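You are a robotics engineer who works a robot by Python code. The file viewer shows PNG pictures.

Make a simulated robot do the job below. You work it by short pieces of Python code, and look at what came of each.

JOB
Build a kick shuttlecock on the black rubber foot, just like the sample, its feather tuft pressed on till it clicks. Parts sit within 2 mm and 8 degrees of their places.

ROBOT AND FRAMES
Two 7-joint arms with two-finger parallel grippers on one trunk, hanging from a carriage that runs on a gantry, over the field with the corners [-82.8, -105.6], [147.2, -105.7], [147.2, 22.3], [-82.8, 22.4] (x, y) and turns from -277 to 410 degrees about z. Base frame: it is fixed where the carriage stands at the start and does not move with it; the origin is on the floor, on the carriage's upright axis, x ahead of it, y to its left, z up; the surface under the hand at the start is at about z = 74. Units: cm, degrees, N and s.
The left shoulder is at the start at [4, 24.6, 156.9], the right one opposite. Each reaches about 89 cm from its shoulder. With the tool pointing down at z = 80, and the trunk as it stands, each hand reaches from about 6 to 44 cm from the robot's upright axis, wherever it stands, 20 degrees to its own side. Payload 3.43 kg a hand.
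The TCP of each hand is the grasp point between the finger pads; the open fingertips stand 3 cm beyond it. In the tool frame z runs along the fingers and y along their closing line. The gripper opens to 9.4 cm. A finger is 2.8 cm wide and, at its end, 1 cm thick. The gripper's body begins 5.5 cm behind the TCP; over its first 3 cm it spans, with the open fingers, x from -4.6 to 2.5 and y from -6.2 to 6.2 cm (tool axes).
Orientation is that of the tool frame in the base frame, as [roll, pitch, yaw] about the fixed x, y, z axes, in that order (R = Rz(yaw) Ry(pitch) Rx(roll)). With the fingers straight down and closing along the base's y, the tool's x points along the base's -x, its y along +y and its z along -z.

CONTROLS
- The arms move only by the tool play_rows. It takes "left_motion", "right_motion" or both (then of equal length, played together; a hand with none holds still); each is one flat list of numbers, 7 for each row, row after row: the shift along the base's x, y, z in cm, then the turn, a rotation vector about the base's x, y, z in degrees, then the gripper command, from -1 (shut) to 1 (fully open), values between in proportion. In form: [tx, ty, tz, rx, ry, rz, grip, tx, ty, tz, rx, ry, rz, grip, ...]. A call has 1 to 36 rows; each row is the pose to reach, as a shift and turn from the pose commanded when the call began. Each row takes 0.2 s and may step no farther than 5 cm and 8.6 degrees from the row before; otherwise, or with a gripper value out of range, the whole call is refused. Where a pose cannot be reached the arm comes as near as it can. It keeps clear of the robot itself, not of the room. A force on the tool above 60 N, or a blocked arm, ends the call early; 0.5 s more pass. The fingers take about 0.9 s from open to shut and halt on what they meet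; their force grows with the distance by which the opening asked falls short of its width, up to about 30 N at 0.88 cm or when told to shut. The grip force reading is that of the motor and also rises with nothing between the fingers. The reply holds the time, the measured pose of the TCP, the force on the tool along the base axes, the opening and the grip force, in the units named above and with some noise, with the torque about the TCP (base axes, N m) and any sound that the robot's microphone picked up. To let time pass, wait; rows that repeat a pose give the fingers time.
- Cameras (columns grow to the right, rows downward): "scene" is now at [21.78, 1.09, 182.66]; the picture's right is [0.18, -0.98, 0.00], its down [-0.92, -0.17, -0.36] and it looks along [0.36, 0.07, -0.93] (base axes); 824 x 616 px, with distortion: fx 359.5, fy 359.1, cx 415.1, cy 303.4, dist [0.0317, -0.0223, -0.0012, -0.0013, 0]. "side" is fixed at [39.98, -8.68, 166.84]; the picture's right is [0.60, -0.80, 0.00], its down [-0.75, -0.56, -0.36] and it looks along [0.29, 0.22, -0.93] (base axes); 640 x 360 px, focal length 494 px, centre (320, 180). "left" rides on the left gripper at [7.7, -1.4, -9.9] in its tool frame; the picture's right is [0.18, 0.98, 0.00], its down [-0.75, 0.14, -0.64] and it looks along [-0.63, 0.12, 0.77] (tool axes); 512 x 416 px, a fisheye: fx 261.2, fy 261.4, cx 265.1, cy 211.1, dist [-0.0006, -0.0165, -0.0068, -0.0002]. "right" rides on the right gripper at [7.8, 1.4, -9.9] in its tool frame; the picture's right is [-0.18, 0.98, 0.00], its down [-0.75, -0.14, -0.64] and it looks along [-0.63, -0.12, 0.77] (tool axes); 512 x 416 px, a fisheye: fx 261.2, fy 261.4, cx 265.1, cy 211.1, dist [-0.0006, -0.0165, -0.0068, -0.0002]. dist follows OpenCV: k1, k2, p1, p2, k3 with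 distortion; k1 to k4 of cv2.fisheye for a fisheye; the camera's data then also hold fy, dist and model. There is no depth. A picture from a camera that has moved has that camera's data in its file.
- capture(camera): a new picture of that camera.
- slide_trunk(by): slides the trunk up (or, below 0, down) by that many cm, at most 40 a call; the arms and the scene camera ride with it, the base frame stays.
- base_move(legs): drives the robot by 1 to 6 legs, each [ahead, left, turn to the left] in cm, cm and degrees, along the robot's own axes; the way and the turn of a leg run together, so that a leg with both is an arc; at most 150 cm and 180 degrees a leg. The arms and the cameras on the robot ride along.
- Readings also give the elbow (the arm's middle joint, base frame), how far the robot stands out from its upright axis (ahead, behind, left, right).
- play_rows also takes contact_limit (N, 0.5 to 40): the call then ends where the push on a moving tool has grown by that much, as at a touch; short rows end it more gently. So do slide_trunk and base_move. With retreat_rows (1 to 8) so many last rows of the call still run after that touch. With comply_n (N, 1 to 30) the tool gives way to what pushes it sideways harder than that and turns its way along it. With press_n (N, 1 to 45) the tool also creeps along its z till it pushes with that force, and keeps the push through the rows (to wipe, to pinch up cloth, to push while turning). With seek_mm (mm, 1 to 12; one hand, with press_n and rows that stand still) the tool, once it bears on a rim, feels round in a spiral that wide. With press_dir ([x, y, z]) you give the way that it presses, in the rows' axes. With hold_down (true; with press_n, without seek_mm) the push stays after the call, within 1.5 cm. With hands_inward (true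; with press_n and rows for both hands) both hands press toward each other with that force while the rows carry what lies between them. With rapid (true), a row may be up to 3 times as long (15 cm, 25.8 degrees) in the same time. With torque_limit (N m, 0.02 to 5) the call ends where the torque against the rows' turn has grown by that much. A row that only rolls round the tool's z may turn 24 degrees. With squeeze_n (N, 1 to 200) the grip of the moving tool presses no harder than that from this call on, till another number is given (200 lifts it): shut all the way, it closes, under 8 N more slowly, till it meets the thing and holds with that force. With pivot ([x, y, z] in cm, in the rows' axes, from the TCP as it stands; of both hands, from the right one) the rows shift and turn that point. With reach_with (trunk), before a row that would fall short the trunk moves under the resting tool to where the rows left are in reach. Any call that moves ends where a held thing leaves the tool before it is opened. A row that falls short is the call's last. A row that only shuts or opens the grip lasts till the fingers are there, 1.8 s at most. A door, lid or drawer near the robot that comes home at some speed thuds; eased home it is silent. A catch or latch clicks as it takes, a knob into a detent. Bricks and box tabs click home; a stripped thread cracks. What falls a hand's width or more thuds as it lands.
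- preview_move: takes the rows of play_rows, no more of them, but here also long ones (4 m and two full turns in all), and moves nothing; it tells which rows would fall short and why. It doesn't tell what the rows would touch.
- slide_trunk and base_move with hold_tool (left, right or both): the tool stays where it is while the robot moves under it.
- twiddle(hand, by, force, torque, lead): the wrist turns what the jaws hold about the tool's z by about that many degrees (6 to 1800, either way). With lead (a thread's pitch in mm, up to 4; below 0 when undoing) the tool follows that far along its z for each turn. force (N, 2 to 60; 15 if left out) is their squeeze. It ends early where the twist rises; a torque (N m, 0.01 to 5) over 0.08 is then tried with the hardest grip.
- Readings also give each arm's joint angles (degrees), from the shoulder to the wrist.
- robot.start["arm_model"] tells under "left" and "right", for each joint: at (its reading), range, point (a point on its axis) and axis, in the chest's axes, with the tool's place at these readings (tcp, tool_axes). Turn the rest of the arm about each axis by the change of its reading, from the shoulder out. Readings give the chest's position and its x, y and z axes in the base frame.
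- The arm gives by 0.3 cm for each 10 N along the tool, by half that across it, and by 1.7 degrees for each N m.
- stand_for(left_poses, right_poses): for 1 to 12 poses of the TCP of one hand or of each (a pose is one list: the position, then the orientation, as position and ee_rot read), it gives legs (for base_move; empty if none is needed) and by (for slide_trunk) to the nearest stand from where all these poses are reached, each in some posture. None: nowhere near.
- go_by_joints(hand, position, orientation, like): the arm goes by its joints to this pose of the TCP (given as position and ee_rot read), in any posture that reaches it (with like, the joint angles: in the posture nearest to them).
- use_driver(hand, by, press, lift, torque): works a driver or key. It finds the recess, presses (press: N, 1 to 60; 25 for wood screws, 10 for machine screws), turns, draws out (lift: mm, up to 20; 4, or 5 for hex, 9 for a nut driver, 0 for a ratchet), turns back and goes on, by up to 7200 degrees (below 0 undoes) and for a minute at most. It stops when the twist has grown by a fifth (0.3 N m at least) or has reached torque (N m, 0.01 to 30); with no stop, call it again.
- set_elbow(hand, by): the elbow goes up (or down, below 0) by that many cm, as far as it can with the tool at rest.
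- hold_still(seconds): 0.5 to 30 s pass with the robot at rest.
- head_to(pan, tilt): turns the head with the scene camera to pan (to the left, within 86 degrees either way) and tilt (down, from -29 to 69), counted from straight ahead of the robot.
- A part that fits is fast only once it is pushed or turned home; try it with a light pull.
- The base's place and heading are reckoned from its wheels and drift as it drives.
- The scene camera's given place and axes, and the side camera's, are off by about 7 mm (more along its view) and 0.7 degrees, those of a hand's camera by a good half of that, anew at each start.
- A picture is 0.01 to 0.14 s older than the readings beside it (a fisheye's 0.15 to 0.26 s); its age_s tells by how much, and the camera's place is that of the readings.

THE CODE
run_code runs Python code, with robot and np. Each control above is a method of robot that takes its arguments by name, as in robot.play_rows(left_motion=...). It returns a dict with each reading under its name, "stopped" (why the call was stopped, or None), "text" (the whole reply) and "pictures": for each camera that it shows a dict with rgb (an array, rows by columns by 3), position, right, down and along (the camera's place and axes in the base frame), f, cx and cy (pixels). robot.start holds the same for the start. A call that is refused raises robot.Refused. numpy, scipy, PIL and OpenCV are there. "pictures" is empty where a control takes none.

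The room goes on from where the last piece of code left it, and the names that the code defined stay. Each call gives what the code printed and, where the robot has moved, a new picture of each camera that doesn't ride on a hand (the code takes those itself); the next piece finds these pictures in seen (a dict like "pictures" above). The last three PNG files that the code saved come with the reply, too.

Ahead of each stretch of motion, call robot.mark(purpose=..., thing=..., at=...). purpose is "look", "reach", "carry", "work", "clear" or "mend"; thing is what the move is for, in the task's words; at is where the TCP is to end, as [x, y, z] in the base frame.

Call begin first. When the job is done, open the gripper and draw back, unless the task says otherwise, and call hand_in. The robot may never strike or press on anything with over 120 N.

Request:
begin()

```text
The code runs in /workdir/runs/start0.
t: 0.0
left_position: [39.94, 29.36, 106.27]
left_ee_rot: [-180.0, -0.1, 179.9]
left_contact_force: [-0.3, 1.3, 0.0]
left_ft_torque: [0.0, -0.02, 0.02]
left_gripper_width: 9.4
left_finger_force: 0.0
left_joint angles: [-5.2, -0.6, 7.1, 103.9, 0.5, -98.7, -7.7]
left_elbow: [4.01, 24.68, 122.92]
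right_position: [55.74, -7.81, 107.7]
right_ee_rot: [-179.9, 0.0, -180.0]
right_contact_force: [-0.7, 0.6, 0.2]
right_ft_torque: [0.02, 0.03, 0.0]
right_gripper_width: 9.42
right_finger_force: 0.0
right_joint angles: [26.0, -8.0, -15.7, 65.6, -2.3, -92.8, 19.8]
right_elbow: [21.47, -19.19, 128.14]
trunk travel left (down, up): [-72.2, 5.9]
robot x, y, heading: [0.17, 0.3, 0.2]
stands out: [60.8, 9.4, 35.5, 31.1]
chest position: [0.1, -0.02, 156.94]
chest axes: [[1.0, 0.0, 0.0], [0.0, 1.0, 0.0], [0.0, 0.0, 1.0]]
head pan, tilt: [10.6, 68.8]
at 0 s; pictures: scene, side
```

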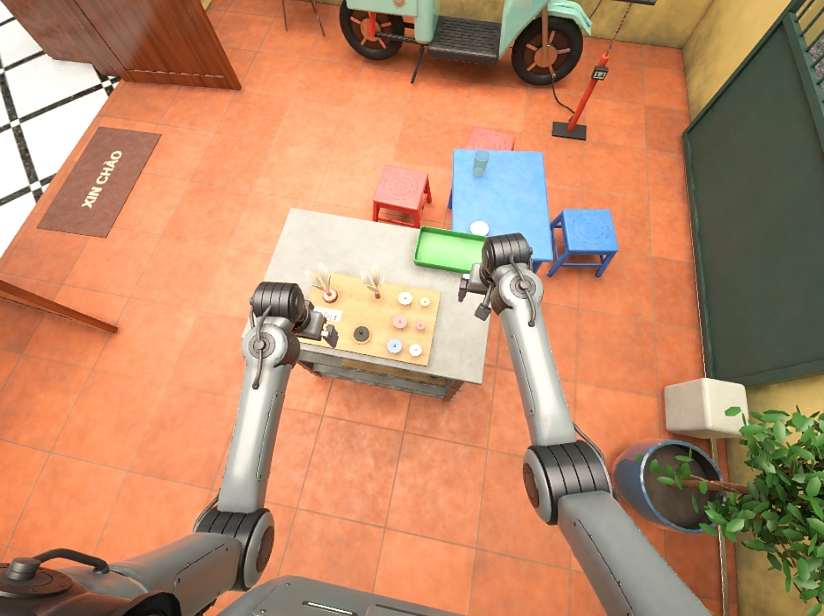

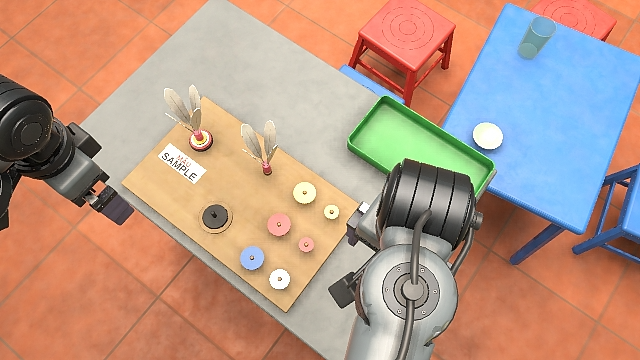

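```python
from PIL import Image
import cv2
print(robot.start.keys())
P=robot.start['pictures']
for k,v in P.items():
    print(k,{a:b for a,b in v.items() if a!='rgb'})
def sv(img,name,box=None,s=1):
    im=Image.fromarray(img)
    if box: im=im.crop(box)
    im=im.resize((int(im.width*s),int(im.height*s)),Image.LANCZOS)
    im.save(name)
sv(P['side']['rgb'],'side.png',(110,70,370,320),4)
L=robot.capture(camera='left'); R=robot.capture(camera='right')
print(L['text'])
l=L['pictures']['left']; r=R['pictures']['right']
print({a:b for a,b in l.items() if a!='rgb'})
sv(l['rgb'],'l.png',s=2); sv(r['rgb'],'r.png',s=2)
print(robot.start['arm_model'])
```

```text
dict_keys(['stopped', 'text', 't', 'left_position', 'left_ee_rot', 'left_contact_force', 'left_ft_torque', 'left_gripper_width', 'left_finger_force', 'left_joint angles', 'left_elbow', 'right_position', 'right_ee_rot', 'right_contact_force', 'right_ft_torque', 'right_gripper_width', 'right_finger_force', 'right_joint angles', 'right_elbow', 'trunk travel left (down, up)', 'robot x, y, heading', 'stands out', 'chest position', 'chest axes', 'head pan, tilt', 'pictures', 'arm_model'])
scene {'position': array([ 21.78,   1.09, 182.66]), 'right': array([ 0.1846, -0.9828,  0.    ]), 'down': array([-0.916 , -0.1721, -0.3624]), 'along': array([ 0.3561,  0.0669, -0.932 ]), 'f': 359.5, 'cx': 415.1, 'cy': 303.4, 'fy': 359.1, 'dist': array([ 0.0317, -0.0223, -0.0012, -0.0013,  0.    ]), 'model': 'radial', 'age_s': 0.039}
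right {'position': array([ 48.07,  -6.45, 117.69]), 'right': array([ 1.833e-01,  9.831e-01, -3.000e-04]), 'down': array([ 0.7537, -0.1403,  0.6422]), 'along': array([ 0.6312, -0.118 , -0.7666]), 'f': 261.2, 'cx': 265.1, 'cy': 211.1, 'fy': 261.4, 'dist': array([-0.0006, -0.0165, -0.0068, -0.0002]), 'model': 'fisheye', 'age_s': 0.163}
left {'position': array([ 32.29,  27.86, 116.22]), 'right': array([-1.837e-01,  9.830e-01, -6.000e-04]), 'down': array([0.7537, 0.1413, 0.6418]), 'along': array([ 0.6311,  0.1175, -0.7668]), 'f': 261.2, 'cx': 265.1, 'cy': 211.1, 'fy': 261.4, 'dist': array([-0.0006, -0.0165, -0.0068, -0.0002]), 'model': 'fisheye', 'age_s': 0.235}
side {'position': array([ 39.98,  -8.68, 166.84]), 'right': array([ 0.5995, -0.8004,  0.    ]), 'down': array([-0.7461, -0.5588, -0.362 ]), 'along': array([ 0.2898,  0.217 , -0.9322]), 'f': 494.5, 'cx': 320.0, 'cy': 180.0, 'age_s': 0.075}
taken
{'position': array([ 32.29,  27.86, 116.22]), 'right': array([-1.837e-01,  9.830e-01, -6.000e-04]), 'down': array([0.7537, 0.1413, 0.6418]), 'along': array([ 0.6311,  0.1175, -0.7668]), 'f': 261.2, 'cx': 265.1, 'cy': 211.1, 'fy': 261.4, 'dist': array([-0.0006, -0.0165, -0.0068, -0.0002]), 'model': 'fisheye', 'age_s': 0.235}
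{'left': {'at': [-5.16, -0.57, 7.15, 103.94, 0.54, -98.75, -7.71], 'range': [[-66.0, 170.0], [-23.0, 147.0], [-147.0, 147.0], [2.0, 144.0], [-84.0, 84.0], [-115.0, 115.0], [-172.0, 172.0]], 'point': [[4.0, 17.32, 0.0], [4.0, 24.62, 0.0], [3.09, 24.52, -10.12], [4.04, 24.67, -34.02], [32.27, 28.22, -32.81], [39.92, 29.26, -31.62], [39.92, 29.26, -37.12]], 'axis': [[0.0, -1.0, 0.0], [0.9959, 0.0, -0.09], [0.09, 0.0099, 0.9959], [0.1248, -0.9922, -0.0014], [-0.1508, -0.0204, 0.9884], [0.1341, -0.991, 0.0], [0.0, 0.0, 1.0]], 'slides': [False, False, False, False, False, False, False], 'tcp': [39.93, 29.26, -50.62], 'tool_axes': [[-1.0, 0.0, 0.0], [0.0, 1.0, 0.0], [0.0, 0.0, -1.0]]}, 'right': {'at': [26.05, -8.02, -15.67, 65.62, -2.27, -92.79, 19.83], 'range': [[-66.0, 170.0], [-23.0, 147.0], [-147.0, 147.0], [2.0, 144.0], [-84.0, 84.0], [-115.0, 115.0], [-172.0, 172.0]], 'point': [[4.0, -17.32, 0.0], [4.0, -24.62, 0.0], [8.42, -23.2, -9.04], [21.38, -19.05, -28.71], [48.48, -10.48, -30.46], [55.82, -7.83, -30.08], [55.82, -7.83, -35.58]], 'axis': [[0.0, -1.0, 0.0], [-0.8984, 0.0, -0.4391], [0.4348, 0.1395, -0.8897], [0.3017, -0.9534, -0.0021], [0.0457, 0.0167, -0.9988], [0.3392, -0.9407, -0.0002], [0.0, 0.0002, -1.0]], 'slides': [False, False, False, False, False, False, False], 'tcp': [55.82, -7.82, -49.08], 'tool_axes': [[-1.0, 0.0, 0.0], [0.0, 1.0, 0.0002], [0.0, 0.0002, -1.0]]}}
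at 0 s; pictures: side.png, l.png, r.png
```

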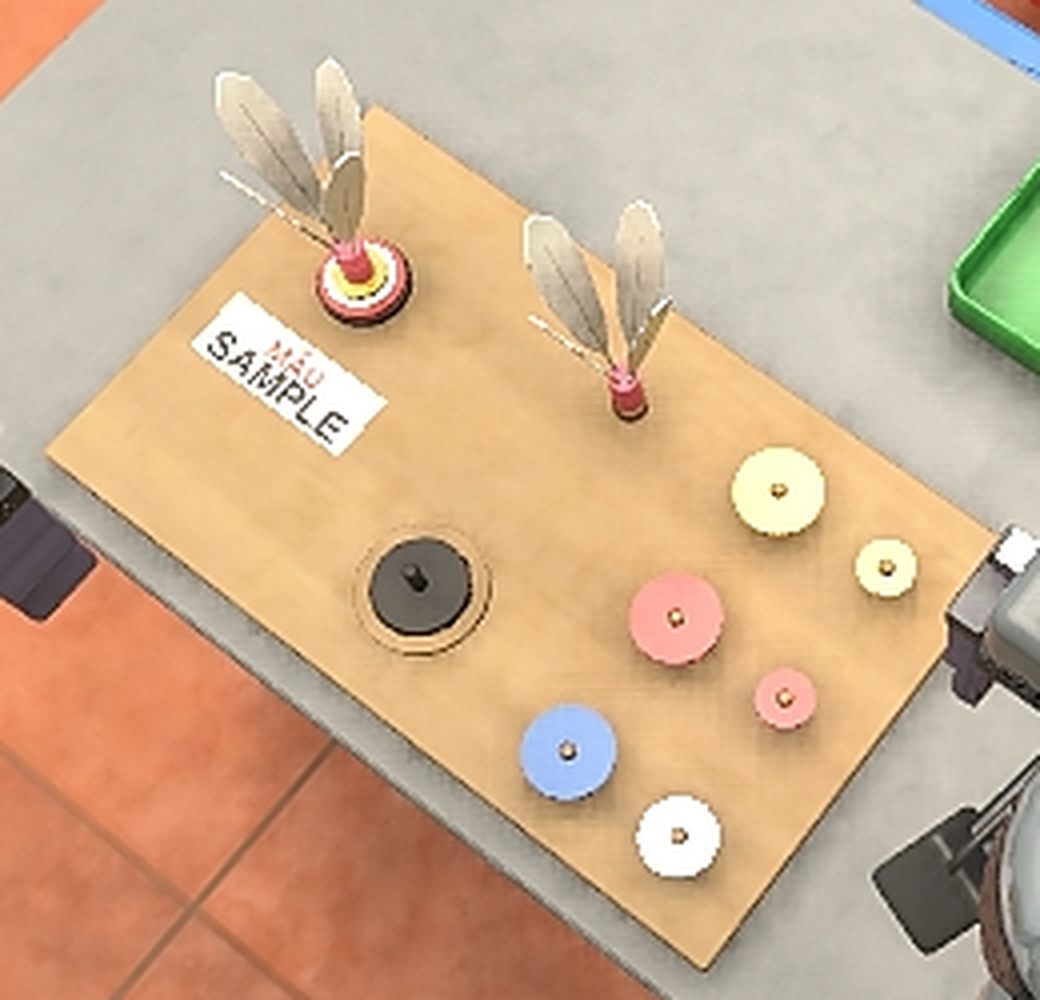

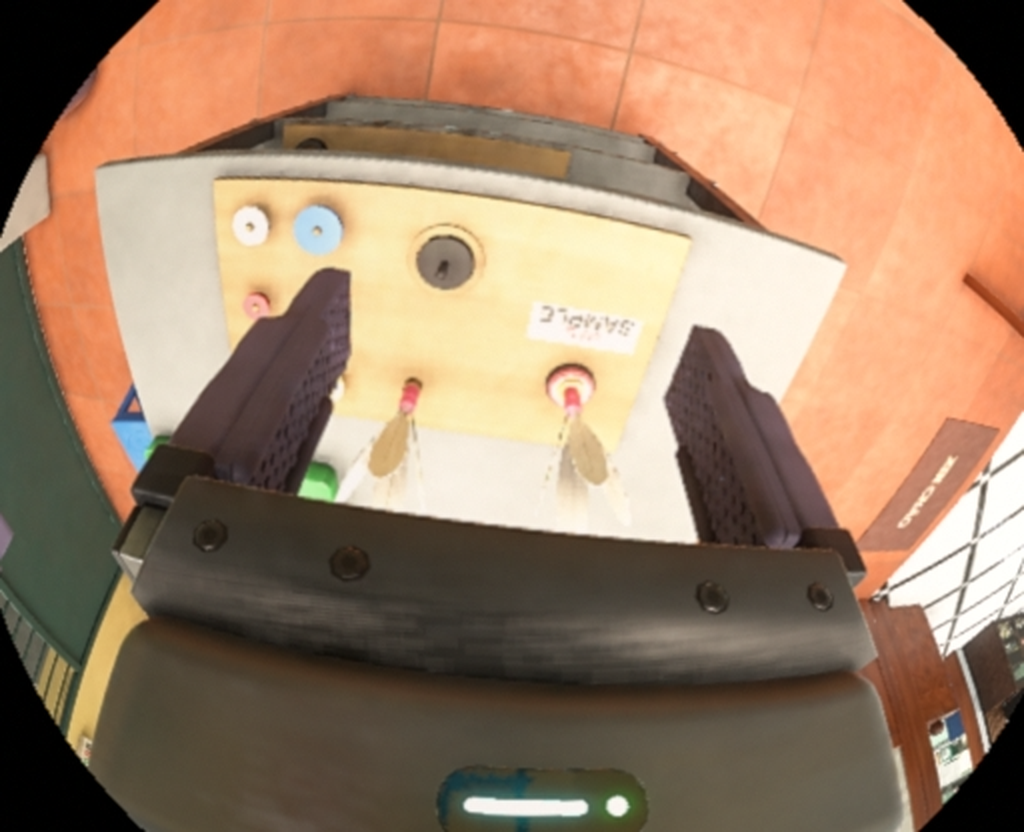

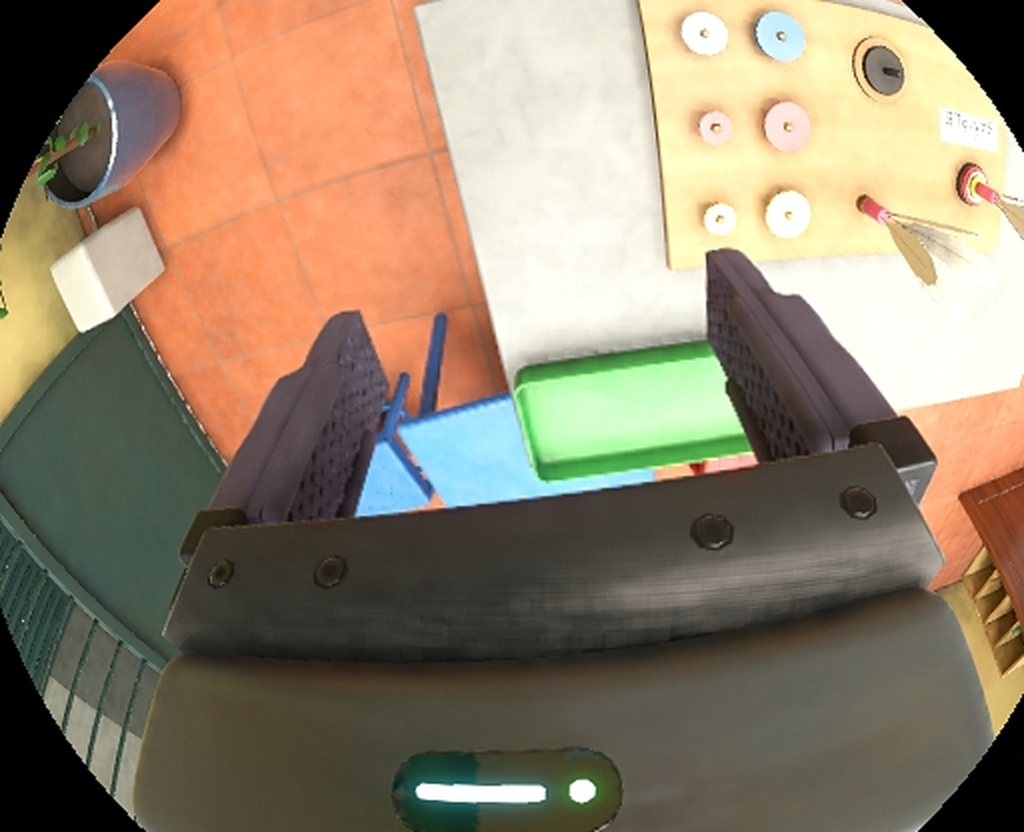

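```python
from scipy.spatial.transform import Rotation as Rot
def cap(c,n=1):
    ps=[robot.capture(camera=c)['pictures'][c] for i in range(n)]
    p=dict(ps[-1]); p['rgb']=np.clip(np.mean([q['rgb'].astype(float) for q in ps],0)+.5,0,255).astype(np.uint8); return p
def Rc(p): return np.array([p['right'],p['down'],p['along']]).T
def Kof(p): return np.array([[p['f'],0,p['cx']],[0,p.get('fy',p['f']),p['cy']],[0,0,1.]])
def ray(p,uv):
    uv=np.array(uv,float).reshape(-1,1,2); K=Kof(p)
    m=p.get('model')
    if m=='fisheye': n=cv2.fisheye.undistortPoints(uv,K,np.array(p['dist'],float))
    elif m=='radial': n=cv2.undistortPoints(uv,K,np.array(p['dist'],float))
    else: n=cv2.undistortPoints(uv,K,None)
    n=n.reshape(-1,2); d=np.c_[n,np.ones(len(n))]@Rc(p).T
    return d/np.linalg.norm(d,axis=1,keepdims=True)
def proj(p,X):
    X=np.array(X,float).reshape(-1,3); Y=(X-p['position'])@Rc(p); K=Kof(p); m=p.get('model')
    if m=='fisheye': u,_=cv2.fisheye.projectPoints(Y.reshape(-1,1,3),np.zeros(3),np.zeros(3),K,np.array(p['dist'],float))
    else: u,_=cv2.projectPoints(Y.reshape(-1,1,3),np.zeros(3),np.zeros(3),K,np.array(p['dist'],float) if m=='radial' else None)
    return u.reshape(-1,2)
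def onz(p,uv,z):
    d=ray(p,uv); t=(z-p['position'][2])/d[:,2]; return p['position']+d*t[:,None]
def tri(obs):
    A=np.zeros((3,3)); b=np.zeros(3)
    for p,uv in obs:
        d=ray(p,uv)[0]; M=np.eye(3)-np.outer(d,d); A+=M; b+=M@p['position']
    X=np.linalg.solve(A,b)
    return X,[np.round(proj(p,X)[0]-uv,1) for p,uv in obs]
S0=cap('side',8); C0=cap('scene',8); L0=cap('left',8); R0=cap('right',8)
def crop(p,c,h,s):
    x,y=int(c[0]),int(c[1]); im=Image.fromarray(p['rgb']).crop((x-h,y-h,x+h,y+h)).resize((2*h*s,2*h*s),Image.BICUBIC); return np.array(im)
m=np.vstack([np.hstack([crop(S0,(201,138),20,12),crop(C0,(330,295),15,16)]),np.hstack([crop(L0,(286,195),20,12),crop(R0,(488,93),20,12)])])
Image.fromarray(m).save('samp.png')
sv(R0['rgb'],'r.png',(320,0,512,150),6)
sv(L0['rgb'],'l.png',(100,80,360,270),4)
```

```text
at 0 s; pictures: samp.png, r.png, l.png
```

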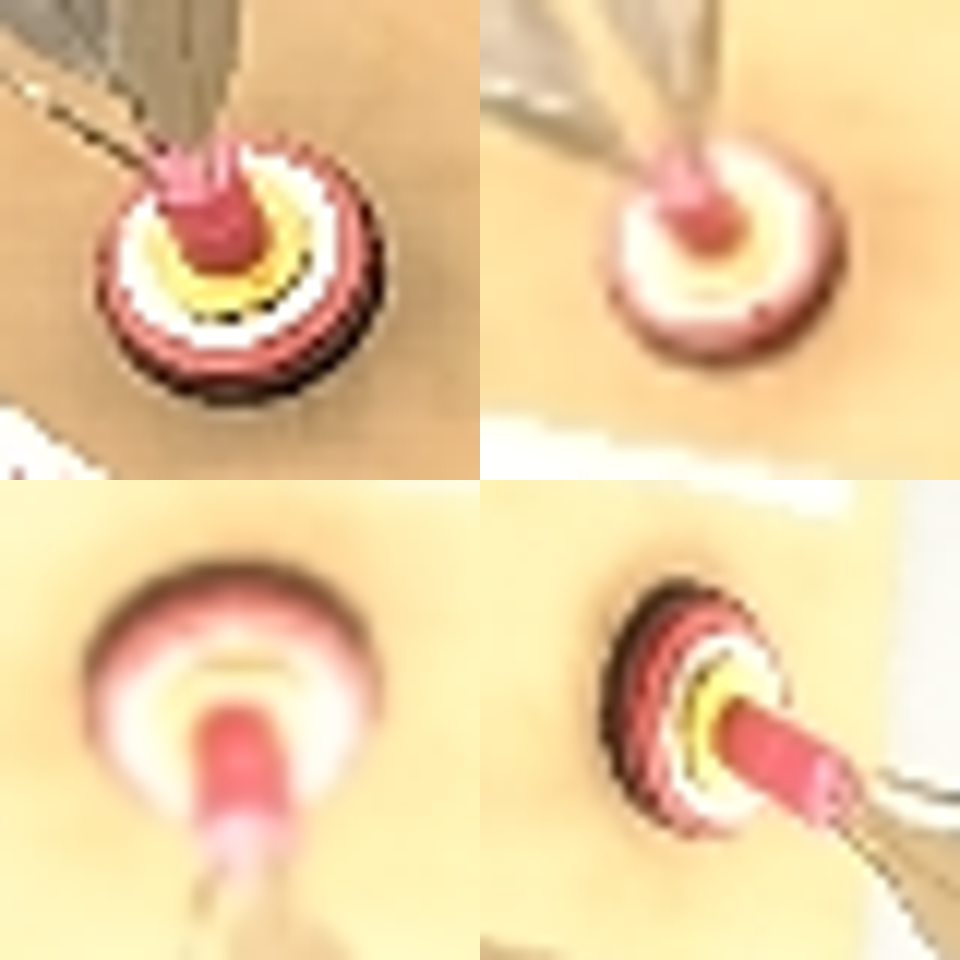

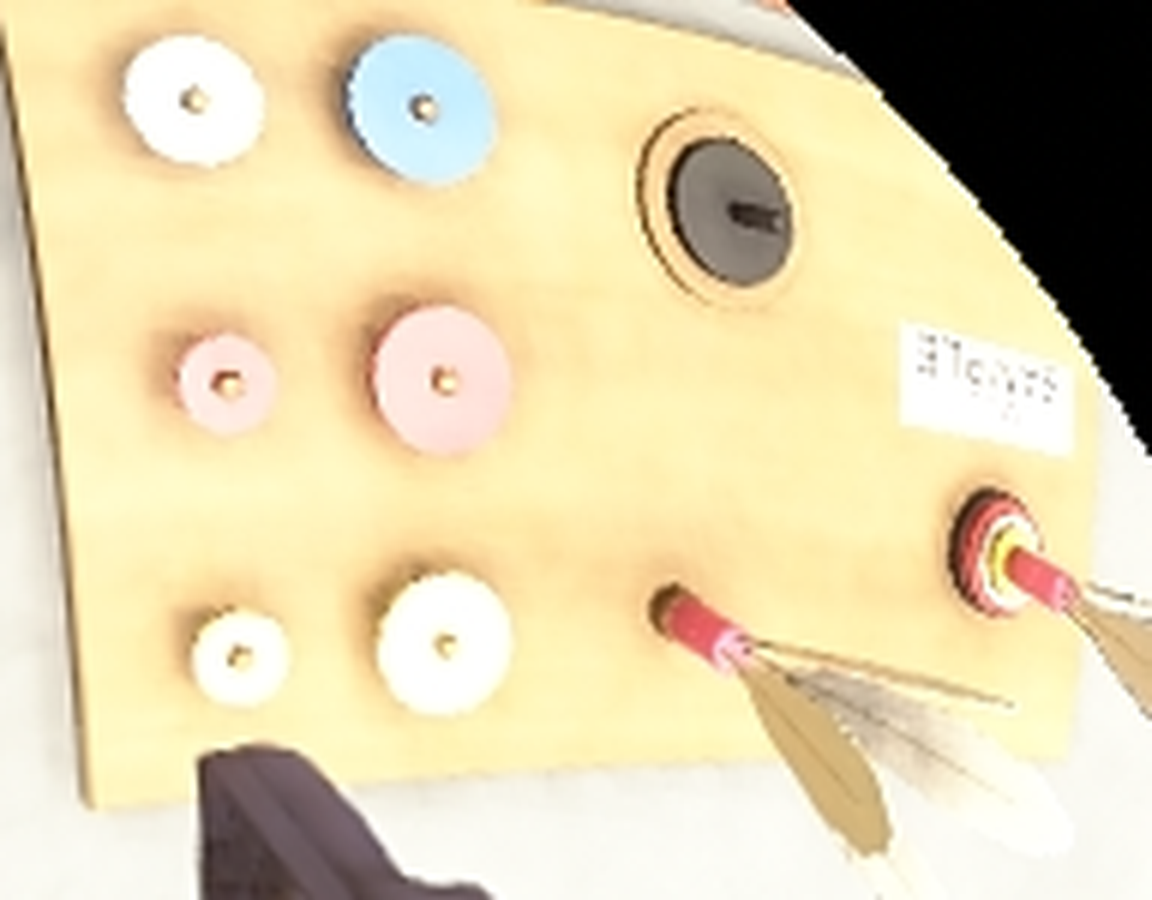

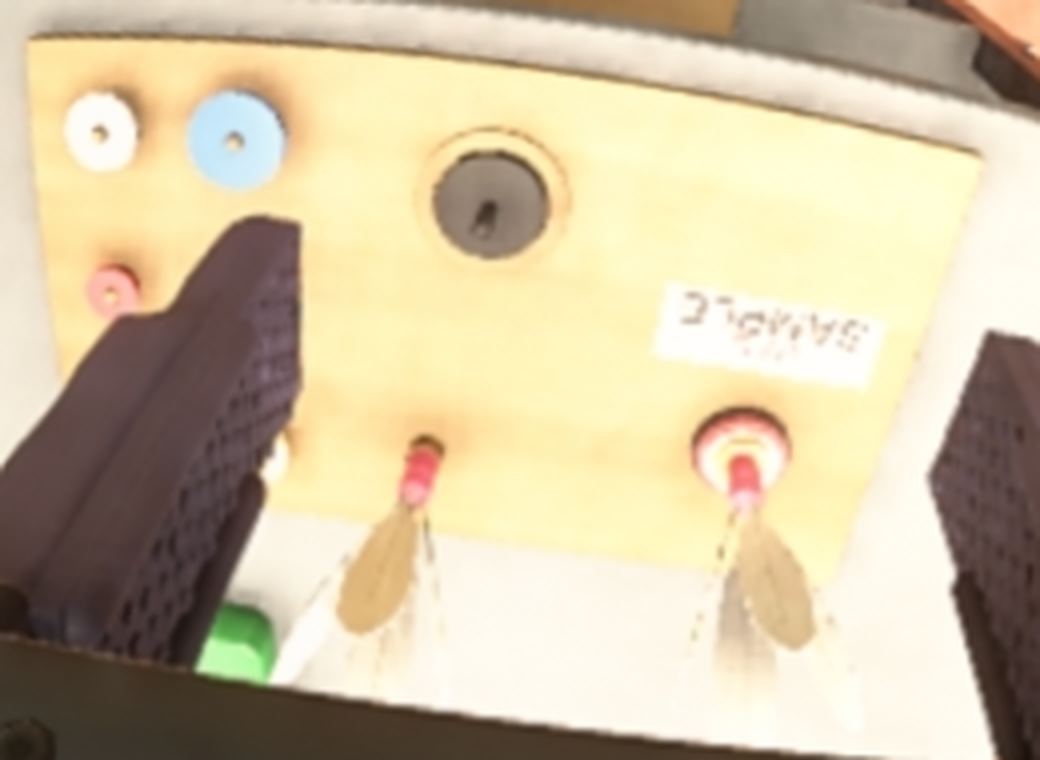

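```python
def gridcrop(p,box,s,name=None):
    im=Image.fromarray(p['rgb']).crop(box); im=im.resize((im.width*s,im.height*s),Image.BICUBIC)
    from PIL import ImageDraw
    d=ImageDraw.Draw(im)
    st=10 if s>=5 else 20
    for x in range((box[0]//st+1)*st,box[2],st):
        X=(x-box[0]+.5)*s; d.line([(X,0),(X,8)],fill=(0,0,255)); d.text((X-8,9),str(x),fill=(0,0,255))
    for y in range((box[1]//st+1)*st,box[3],st):
        Y=(y-box[1]+.5)*s; d.line([(0,Y),(8,Y)],fill=(0,0,255)); d.text((10,Y-5),str(y),fill=(0,0,255))
    if name: im.save(name)
    return im
gridcrop(C0,(300,255,450,375),7,'c.png')
gridcrop(S0,(180,160,360,305),6,'s.png')
f=lambda x,y,ox,oy,s:(x/s+ox-.5,y/s+oy-.5)
side={'W':f(678,835,110,70,4),'B':f(567,750,110,70,4),'r':f(785,698,110,70,4),'R':f(676,617,110,70,4),'y':f(886,567,110,70,4),'Y':f(779,490,110,70,4),'pin':f(411,570,110,70,4),'tuft':f(622,378,110,70,4),'c1':f(705,968,110,70,4),'c2':f(47,452,110,70,4)}
rr={'W':f(196,100,320,0,6),'B':f(425,108,320,0,6),'r':f(230,384,320,0,6),'R':f(446,381,320,0,6),'y':f(240,657,320,0,6),'Y':f(447,645,320,0,6),'pin':f(775,219,320,0,6),'tuft':f(733,648,320,0,6)}
ll={'W':f(99,134,100,80,4),'B':f(233,142,100,80,4),'r':f(111,297,100,80,4),'pin':f(482,229,100,80,4),'tuft':f(417,493,100,80,4),'c1':f(28,40,100,80,4),'c2':f(980,156,100,80,4)}
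for k in side:
    o=[(S0,side[k])]
    if k in rr:o.append((R0,rr[k]))
    if k in ll:o.append((L0,ll[k]))
    X,e=tri(o); print(k,X.round(2),e, proj(C0,X).round(1))
```

```text
W [47.63  6.68 77.4 ] [array([-1.9,  2.3]), array([0.7, 3. ]), array([-0.4,  0.2])] [[412.7 348.4]]
B [47.6  13.07 77.5 ] [array([-1.6,  2.5]), array([0.8, 2.8]), array([-0.3,  0.4])] [[391.8 344.6]]
r [55.51  6.7  77.36] [array([-2. ,  2.2]), array([0.3, 3.6]), array([-0.2, -0.2])] [[417.4 323.9]]
R [55.48 13.03 77.48] [array([-1.7,  2.5]), array([0.5, 3.3])] [[397.2 320.2]]
y [64.63  7.65 73.19] [array([-2.4,  1. ]), array([-1.2,  2.4])] [[419.6 301.2]]
Y [64.   13.76 75.34] [array([-2.4,  1.5]), array([-0.9,  2.8])] [[400.6 297.3]]
pin [49.59 23.92 78.81] [array([-1.6,  2.9]), array([0.9, 3.1]), array([-0.1,  0.2])] [[357.5 330.7]]
tuft [62.97 22.16 79.09] [array([-1.7,  2.4]), array([-0.1,  3. ]), array([0.4, 0.1])] [[373.2 291.2]]
c1 [44.16  2.23 75.56] [array([-0.5,  1.4]), array([0.3, 1.3])] [[425.1 363.7]]
c2 [44.26 44.21 74.11] [array([0.4, 1.6]), array([1.1, 1.6])] [[291.9 339.8]]
at 0 s; pictures: c.png, s.png
```

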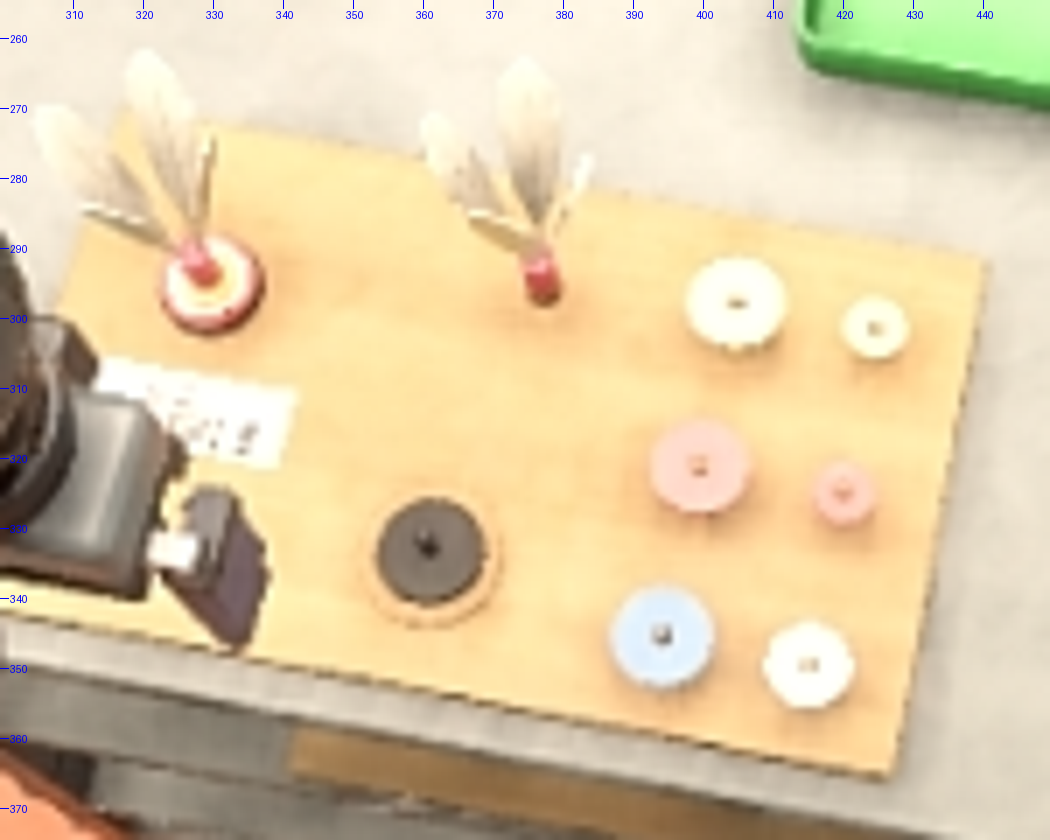

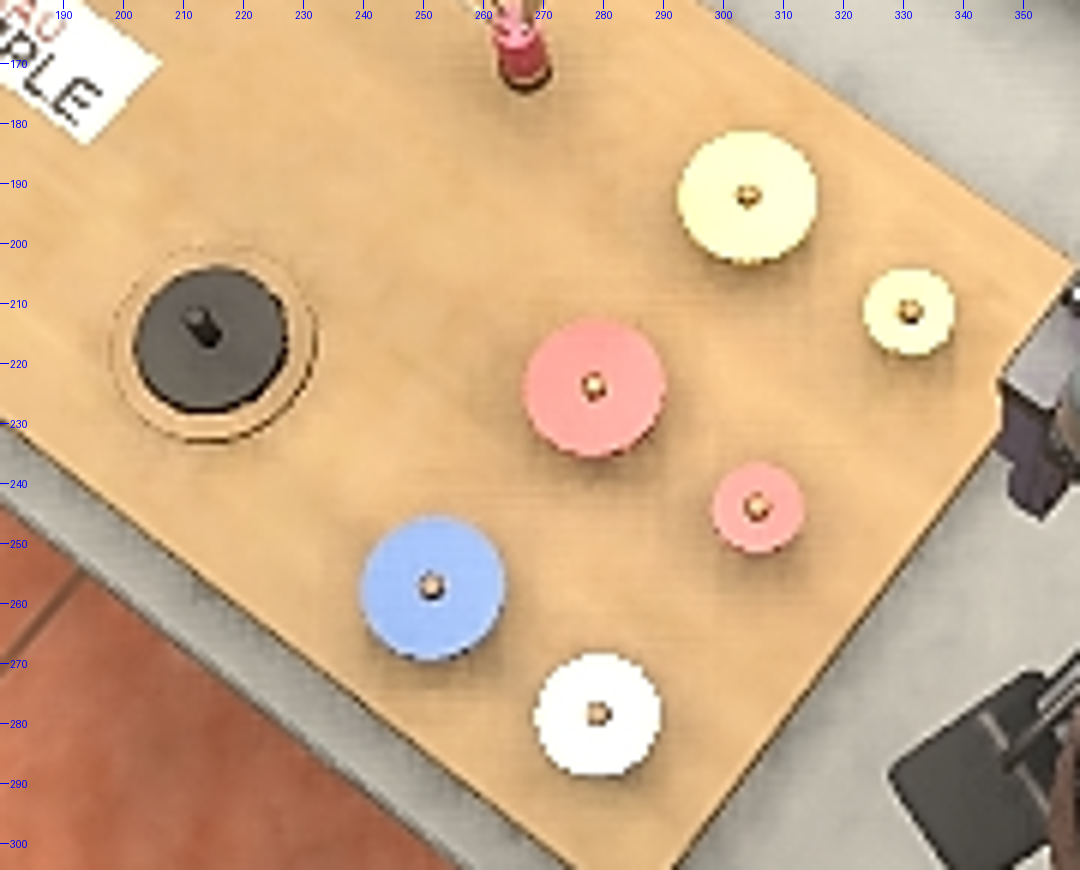

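```python
from scipy.optimize import least_squares
g=lambda x,y:f(x,y,180,160,6)
side.update({'W':g(598,714),'B':g(431,586),'r':g(757,507),'R':g(594,386),'y':g(910,311),'Y':g(748,195),'pin':g(196,318),'foot':g(210,338),
  'c3':f(372,104,110,70,4),'l1':f(341,455,110,70,4),'l2':f(387,402,110,70,4),'l3':f(192,346,110,70,4),'l4':f(236,292,110,70,4),'stop':f(349,249,110,70,4)})
g=lambda x,y:f(x,y,300,255,7)
sc={'W':g(809,665),'B':g(662,635),'r':g(844,492),'R':g(700,465),'y':g(875,328),'Y':g(737,302),'pin':g(427,538),'foot':g(431,550),'tuft':g(540,263),'c1':g(888,775),'c4':g(988,258),'l1':g(277,467),'l2':g(296,390),'stop':g(194,252)}
g=lambda x,y:f(x,y,320,0,6)
rr.update({'foot':g(735,212),'c4':g(92,808),'l1':g(900,322),'l2':g(901,423),'l3':g(1075,367),'l4':g(1072,455),'stop':g(1062,594)})
g=lambda x,y:f(x,y,100,80,4)
ll.update({'foot':g(491,205),'l1':g(668,283),'l2':g(655,356),'l3':g(886,319),'l4':g(867,388),'stop':g(744,502)})
cams=[S0,C0,R0,L0]; obs=[side,sc,rr,ll]; sig=[(0.7,0.7),(0.7,0.7),(0.4,0.4),(0.4,0.4)]
names=[k for k in set(side)|set(sc) if sum(k in o for o in obs)>=2]
def pert(p,d):
    q=dict(p); Rm=Rot.from_rotvec(np.radians(d[3:])).as_matrix()@Rc(p)
    q['position']=p['position']+d[:3]; q['right'],q['down'],q['along']=Rm.T; return q
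X0=np.array([tri([(c,o[k]) for c,o in zip(cams,obs) if k in o])[0] for k in names])
def res(x):
    r=[]; X=x[24:].reshape(-1,3)
    for i,(c,o) in enumerate(zip(cams,obs)):
        d=x[6*i:6*i+6]; q=pert(c,d); ks=[j for j,k in enumerate(names) if k in o]
        r+=list(((proj(q,X[ks])-np.array([o[names[j]] for j in ks]))/0.3).ravel())
        r+=list(d[:3]/sig[i][0]*1.5)+list(d[3:]/sig[i][1]*1.5)
    return np.array(r)
s=least_squares(res,np.r_[np.zeros(24),X0.ravel()],loss='soft_l1')
print(s.cost, s.x[:24].reshape(4,6).round(2))
W0=dict(zip(names,s.x[24:].reshape(-1,3)))
for k in sorted(W0): print(k,W0[k].round(2))
S0c,C0c,R0c,L0c=[pert(c,s.x[6*i:6*i+6]) for i,c in enumerate(cams)]
# feather tips
for nm,a,b in [('t1',f(640,200,110,70,4),f(525,58,300,255,7)),('t2',f(537,217,110,70,4),f(435,113,300,255,7)),('t3',f(530,318,110,70,4),f(470,214,300,255,7)),('t4',f(669,299,110,70,4),f(587,157,300,255,7))]:
    X,e=tri([(S0c,a),(C0c,b)]); print(nm,X.round(1),e)
gridcrop(R0,(90,140,210,270),8,'fl.png'); gridcrop(R0,(340,110,470,240),8,'fr.png')
```

```text
18.88349723751692 [[-0.18  0.15 -0.24 -0.1   0.34  0.05]
 [ 0.07  0.19  0.04  0.18  0.12  0.43]
 [ 0.17 -0.14  0.14 -0.05 -0.21  0.06]
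 [-0.12  0.02 -0.07  0.21  0.08 -0.29]]
B [47.4  13.1  77.07]
R [55.33 13.12 76.93]
W [47.42  6.67 76.9 ]
Y [63.26 13.12 76.9 ]
c1 [43.63  2.31 75.42]
c2 [43.58 43.56 75.36]
c4 [68.11  2.31 75.47]
foot [49.38 24.01 76.26]
l1 [52.13 31.87 75.44]
l2 [55.72 31.93 75.53]
l3 [51.99 41.73 75.61]
l4 [55.55 41.91 75.62]
pin [49.37 23.94 78.51]
r [55.31  6.68 77.04]
stop [59.8  36.7  80.03]
tuft [62.71 22.09 79.05]
y [63.36  6.73 76.5 ]
t1 [65.9 21.9 92.6] [array([0. , 0.2]), array([-0.1, -0.1])]
t2 [62.6 24.7 93. ] [array([ 0. , -0.1]), array([0. , 0.1])]
t3 [59.4 22.7 91.1] [array([ 0. , -0.1]), array([0. , 0.1])]
t4 [64.2 19.4 88.3] [array([0.1, 1.5]), array([-0.4, -0.8])]
at 0 s; pictures: fl.png, fr.png
```

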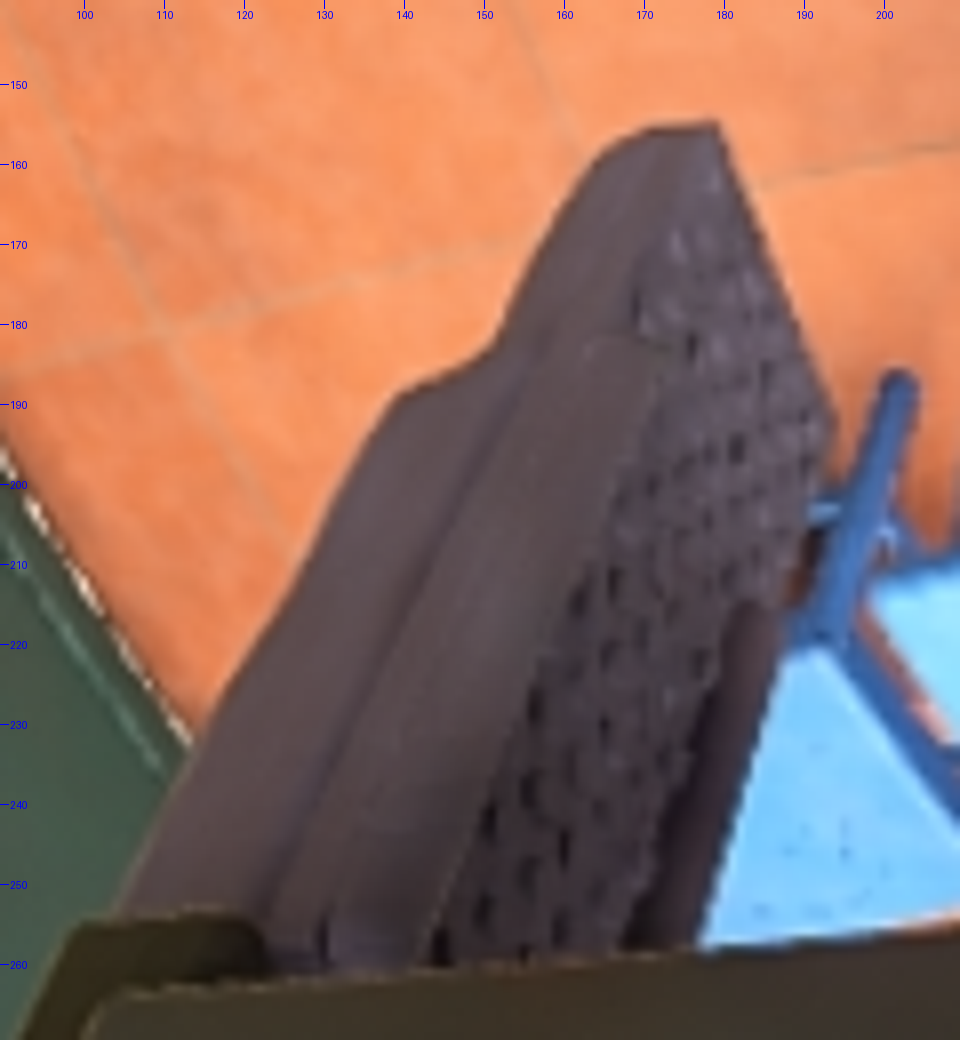

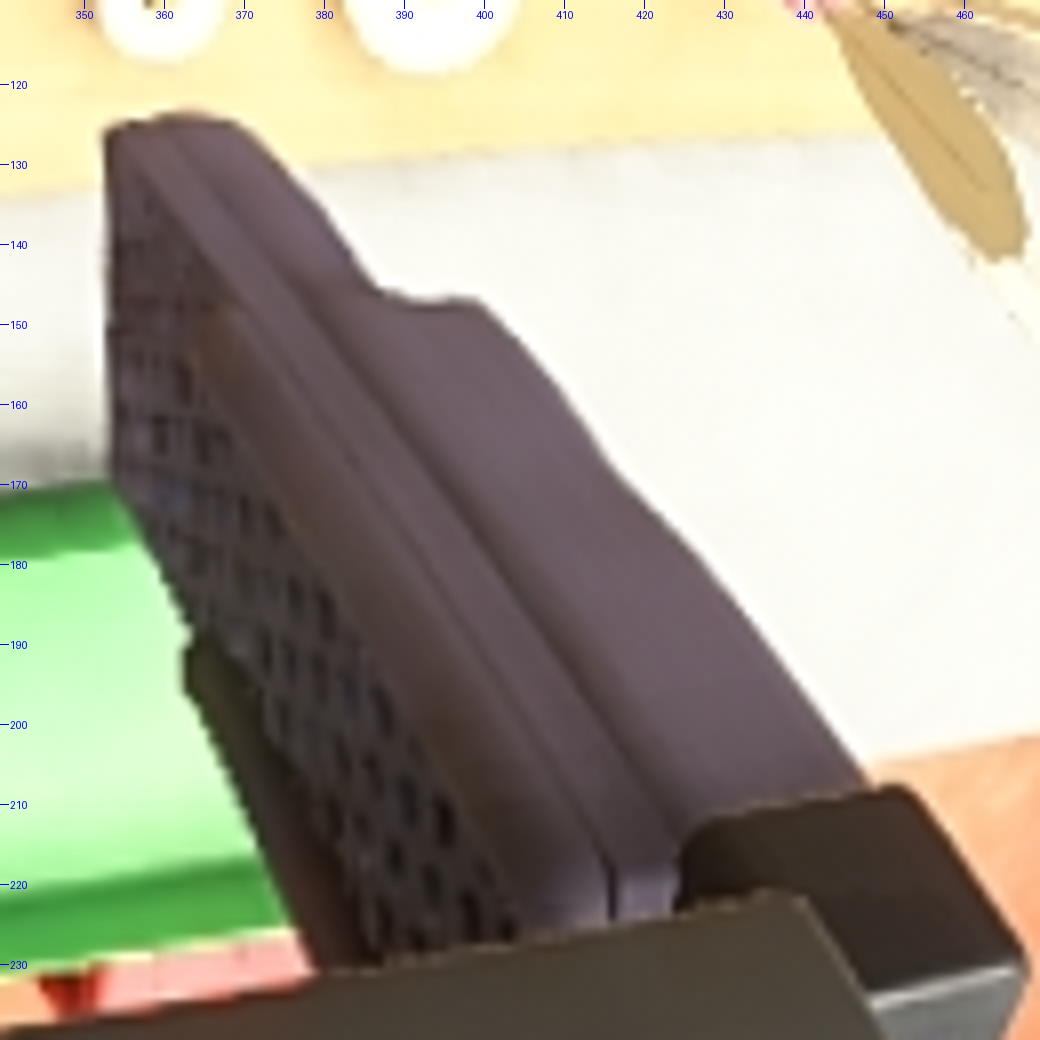

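```python
st=robot.start
def pose(r,h): return np.array(r[h+'_position'],float), Rot.from_euler('xyz',r[h+'_ee_rot'],degrees=True).as_matrix()
def totool(p,r,h):
    t,Rm=pose(r,h); q=dict(p); q['position']=Rm.T@(p['position']-t)
    for k in('right','down','along'): q[k]=Rm.T@p[k]
    return q
Rt=totool(R0,st,'right'); print(Rt['position'],Rc(Rt).T)
for uv,y in [((179,154.7),-4.7),((193.7,192),-4.7),((352.5,126),4.7),((353,169.5),4.7)]:
    d=ray(Rt,uv)[0]; print((Rt['position']+d*(y-Rt['position'][1])/d[1]).round(2), (Rt['position']+d*(3-Rt['position'][2])/d[2]).round(2))
AM=st['arm_model']
def fk(h,q):
    m=AM[h]; Rm=np.eye(3); t=np.zeros(3); pts=[]
    for i in range(7):
        a=np.array(m['axis'][i]); a=a/np.linalg.norm(a); p=np.array(m['point'][i]); pts.append(Rm@p+t)
        Ri=Rot.from_rotvec(a*np.radians(q[i]-m['at'][i])).as_matrix()
        t=t+Rm@(p-Ri@p); Rm=Rm@Ri
    return Rm@np.array(m['tcp'])+t, Rm@np.array(m['tool_axes']).T, np.array(pts)
def ik(h,pos,Rm,chest,q0=None,w=0.02):
    m=AM[h]; rg=np.array(m['range']); q0=np.array(m['at'] if q0 is None else q0,float)
    def r(q):
        p,Q,_=fk(h,q); return np.r_[p+chest-pos, 30*Rot.from_matrix(Q@Rm.T).as_rotvec(), w*0.1*(q-q0)]
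    s=least_squares(r,np.clip(q0,rg[:,0]+4,rg[:,1]-4),bounds=(rg[:,0]+3,rg[:,1]-3))
    return s.x, np.linalg.norm(s.fun[:6]), fk(h,s.x)[2]+chest
def side_R(head,a):
    h=np.radians(head); a=np.radians(a); u=np.array([np.cos(h),np.sin(h),0]); z=u*np.cos(a)-np.array([0,0,np.sin(a)]); x=u*np.sin(a)+np.array([0,0,np.cos(a)])
    return np.array([x,np.cross(z,x),z]).T
def down_R(yaw): return Rot.from_euler('z',yaw,degrees=True).as_matrix()@np.diag([-1.,1,-1])
for chest in [np.array([18,10,137.]),np.array([22,12,140.]),np.array([15,12,130.]),np.array([25,15,135.])]:
    print('chest',chest)
    for k in ['R','W','y','foot']:
        q,e,pts=ik('right',np.r_[W0[k][:2],79.5],down_R(0),chest); print(' R',k,q.round(0),round(e,2),pts[3].round(0))
    for head in [-30,-45,-60,-90]:
        for k in ['tuft','foot']:
            Rm=side_R(head,30); best=None
            for j7 in (-150,150):
                q0=np.array(AM['left']['at']); q0[6]=j7; q0[5]=-30
                o=ik('left',np.r_[W0[k][:2],78.8]-2*Rm[:,2],Rm,chest,q0)
                if best is None or o[1]<best[1]: best=o
            print(' L',head,k,best[0].round(0),round(best[1],2),best[2][3].round(0))
```

```text
[ 7.67        1.3425621  -9.99235843] [[-0.1833      0.98309903 -0.00141583]
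 [-0.7537     -0.14142064 -0.64195415]
 [-0.6312     -0.11666185  0.76680478]]
[ 2.06 -4.7   2.95] [ 2.04 -4.72  3.  ]
[-0.6 -4.7  2.9] [-0.66 -4.75  3.  ]
[2.64 4.7  1.55] [2.01 5.12 3.  ]
[0.14 4.7  1.55] [-0.81  5.12  3.  ]
chest [ 18.  10. 137.]
 R R [  5.  -5. -40.  79.   7. -86.  34.] 0.0 [ 28. -10. 104.]
 R W [ -8.   6. -41.  98.   6. -88.  35.] 0.0 [ 20. -16. 103.]
 R y [ 12.  -6. -27.  72.   2. -85.  26.] 0.0 [ 32. -10. 105.]
 R foot [  8. -13. -55.  69.  14. -84.  42.] 0.0 [ 28.  -4. 105.]
 L -30 tuft [-18.  -3.   3.  89. -29. -14. 168.] 0.0 [ 15.  33. 104.]
 L -30 foot [-38.   2.   1. 101. -27.  -5. 169.] 0.0 [  4.  36. 108.]
 L -45 tuft [  -7.   25.  -24.   86.  -23.   -3. -169.] 0.0 [ 21.  48. 106.]
 L -45 foot [-32.   8.   5.  97. -43.  -6. 169.] 0.0 [  7.  40. 107.]
 L -60 tuft [ -2.  11.   1.  73. -59. -11. 169.] 0.0 [ 24.  41. 104.]
 L -60 foot [-24.  15.   3.  91. -56.  -5. 169.] 0.0 [ 12.  44. 106.]
 L -90 tuft [  39.   34.  -77.   58.  -40.   36. -169.] 0.0 [ 41.  51. 114.]
 L -90 foot [ -2.  26. -12.  74. -77.  -0. 162.] 0.0 [ 24.  49. 106.]
chest [ 22.  12. 140.]
 R R [ -0.  -1. -42.  82.   8. -83.  33.] 0.0 [ 28. -10. 106.]
 R W [-13.  10. -42.  98.   9. -82.  34.] 0.0 [ 21. -16. 107.]
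 R y [  5.  -3. -27.  76.   2. -82.  25.] 0.0 [ 32.  -9. 107.]
 R foot [  3.  -9. -57.  72.  16. -81.  42.] 0.0 [ 29.  -5. 107.]
 L -30 tuft [-22.  -4.   1.  86. -26.  -9. 164.] 0.0 [ 16.  35. 107.]
 L -30 foot [-40.   1.  -1.  95. -25.   1. 164.] 0.0 [  6.  37. 112.]
 L -45 tuft [-16.   4.   0.  81. -40.  -9. 166.] 0.0 [ 20.  39. 107.]
 L -45 foot [-35.   9.  -1.  93. -37.  -0. 165.] 0.0 [  9.  42. 111.]
 L -60 tuft [ -7.  11.  -2.  73. -54.  -8. 165.] 0.0 [ 25.  43. 107.]
 L -60 foot [-28.  17.  -3.  89. -49.  -0. 165.] 0.0 [ 14.  46. 110.]
 L -90 tuft [  34.   34.  -78.   60.  -35.   34. -169.] 0.0 [ 43.  53. 116.]
 L -90 foot [ -7.  24. -13.  73. -73.  -1. 158.] 0.0 [ 25.  50. 109.]
chest [ 15.  12. 130.]
 R R [  7.  -5. -36.  88.   3. -97.  33.] 0.0 [26. -8. 97.]
 R W [ -7.   5. -34. 107.   1. -99.  33.] 0.0 [ 18. -14.  96.]
 R y [ 14.  -6. -23.  80.  -1. -95.  24.] 0.0 [30. -8. 98.]
 R foot [ 10. -11. -52.  82.   9. -96.  44.] 0.0 [26. -4. 98.]
 L -30 tuft [ -12.   17.  -21.  100.  -11.  -21. -169.] 0.0 [15. 46. 97.]
 L -30 foot [-38.  -5.   4. 113. -32. -18. 169.] 0.0 [  1.  34. 102.]
 L -45 tuft [  -8.   19.  -14.   95.  -34.  -16. -169.] 0.0 [18. 47. 98.]
 L -45 foot [ -29.   30.  -16.  112.  -21.  -10. -169.] 0.0 [  7.  53. 102.]
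 L -60 tuft [   2.   24.  -16.   87.  -49.   -8. -169.] 0.0 [23. 49. 99.]
 L -60 foot [ -21.   33.  -14.  107.  -39.   -4. -169.] 0.0 [ 11.  54. 102.]
 L -90 tuft [ 26.  20. -18.  54. -81.  -3. 169.] 0.0 [ 36.  47. 102.]
 L -90 foot [  12.   48.  -46.   93.  -50.   16. -169.] 0.0 [ 26.  60. 107.]
chest [ 25.  15. 135.]
 R R [ -6.   5. -42.  99.   6. -91.  37.] 0.0 [ 28. -11. 101.]
 R W [-19.  16. -40. 113.   6. -88.  37.] 0.0 [ 21. -17. 103.]
 R y [ -2.   1. -25.  93.   0. -91.  25.] 0.0 [ 31.  -9. 101.]
 R foot [  0.  -0. -62.  90.  13. -91.  48.] 0.0 [ 31.  -7. 101.]
 L -30 tuft [-30.  -5.  -4.  99. -21. -14. 165.] 0.0 [ 15.  37. 104.]
 L -30 foot [-49.   1.  -6. 107. -19.  -2. 163.] 0.0 [  5.  40. 111.]
 L -45 tuft [-24.   2.  -2.  96. -38. -16. 169.] 0.0 [ 18.  41. 103.]
 L -45 foot [-44.   9.  -5. 106. -32.  -5. 167.] 0.0 [  8.  45. 109.]
 L -60 tuft [  -8.   32.  -32.   94.  -28.   -2. -169.] 0.0 [ 28.  56. 105.]
 L -60 foot [-36.  16.  -4. 104. -46.  -6. 169.] 0.0 [ 12.  49. 107.]
 L -90 tuft [  7.  17. -13.  69. -77.  -8. 166.] 0.0 [ 36.  49. 103.]
 L -90 foot [-15.  27. -14.  92. -69.  -3. 169.] 0.0 [ 24.  54. 105.]
at 0 s; pictures: none, as the robot has not moved
```

```python
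Lt=totool(L0,st,'left')
for uv,y in [((174.6,135.5),-4.7),((174.6,177.5),-4.7),((346.5,162.5),4.7),((332,199),4.7)]:
    d=ray(Lt,uv)[0]; print((Lt['position']+d*(y-Lt['position'][1])/d[1]).round(2), (Lt['position']+d*(3-Lt['position'][2])/d[2]).round(2))
from PIL import ImageDraw
def circ(c,r,n=72,Rm=np.eye(3)):
    a=np.linspace(0,2*np.pi,n); return np.array(c)+r*np.c_[np.cos(a),np.sin(a),0*a]@Rm.T
def over(p,box,s,curves,name=None):
    im=gridcrop(p,box,s); d=ImageDraw.Draw(im)
    for X in curves:
        u=(proj(p,X)-np.array(box[:2])+.5)*s
        for a in u: d.ellipse([a[0]-1,a[1]-1,a[0]+1,a[1]+1],fill=(0,200,0))
    if name: im.save(name)
    return im
# diameters in the side picture
for k,(a,b) in {'R':(523,666),'B':(361,505),'W':(534,661),'r':(712,804),'Y':(677,817),'y':(863,956)}.items():
    v=side[k][1]; p=onz(S0c,[(a/6+179.5,v),(b/6+179.5,v)],76.8); print(k,np.linalg.norm(p[0]-p[1]).round(2))
c=W0['stop'][:2]
cv=[circ([*c,75.5],2.3,36),circ([*c,76.3],2.3,36),circ([*c,76.7],2.2,36),circ([*c,77.1],1.9,36),circ([*c,77.5],1.4,36)]
a=over(S0c,(181,118,221,158),14,cv); b=over(R0c,(468,73,508,113),14,cv)
Image.fromarray(np.hstack([np.array(a),np.array(b)])).save('samp.png')
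eul=lambda Rm: list(Rot.from_matrix(Rm).as_euler('xyz',degrees=True))
print(robot.stand_for(left_poses=[[*(np.r_[W0[k][:2],78.6]-2*side_R(-42,27)[:,2]),*eul(side_R(-42,27))] for k in('tuft','foot')],right_poses=[[*W0[k][:2],79.3,*eul(down_R(20))] for k in('R','W','y','foot')])['text'])
```

```text
[ 2.56 -4.7   0.61] [ 1.4  -5.42  3.  ]
[ 0.27 -4.7   0.6 ] [-1.42 -5.43  3.  ]
[1.24 4.7  3.52] [1.49 4.46 3.  ]
[-1.55  4.7   3.46] [-1.24  4.49  3.  ]
R 4.48
B 4.41
W 3.82
r 2.84
Y 4.49
y 2.94
legs: [[15.0, 15.0, 0.0]]
by: -30.0
at 0 s; pictures: scene, side, samp.png
```

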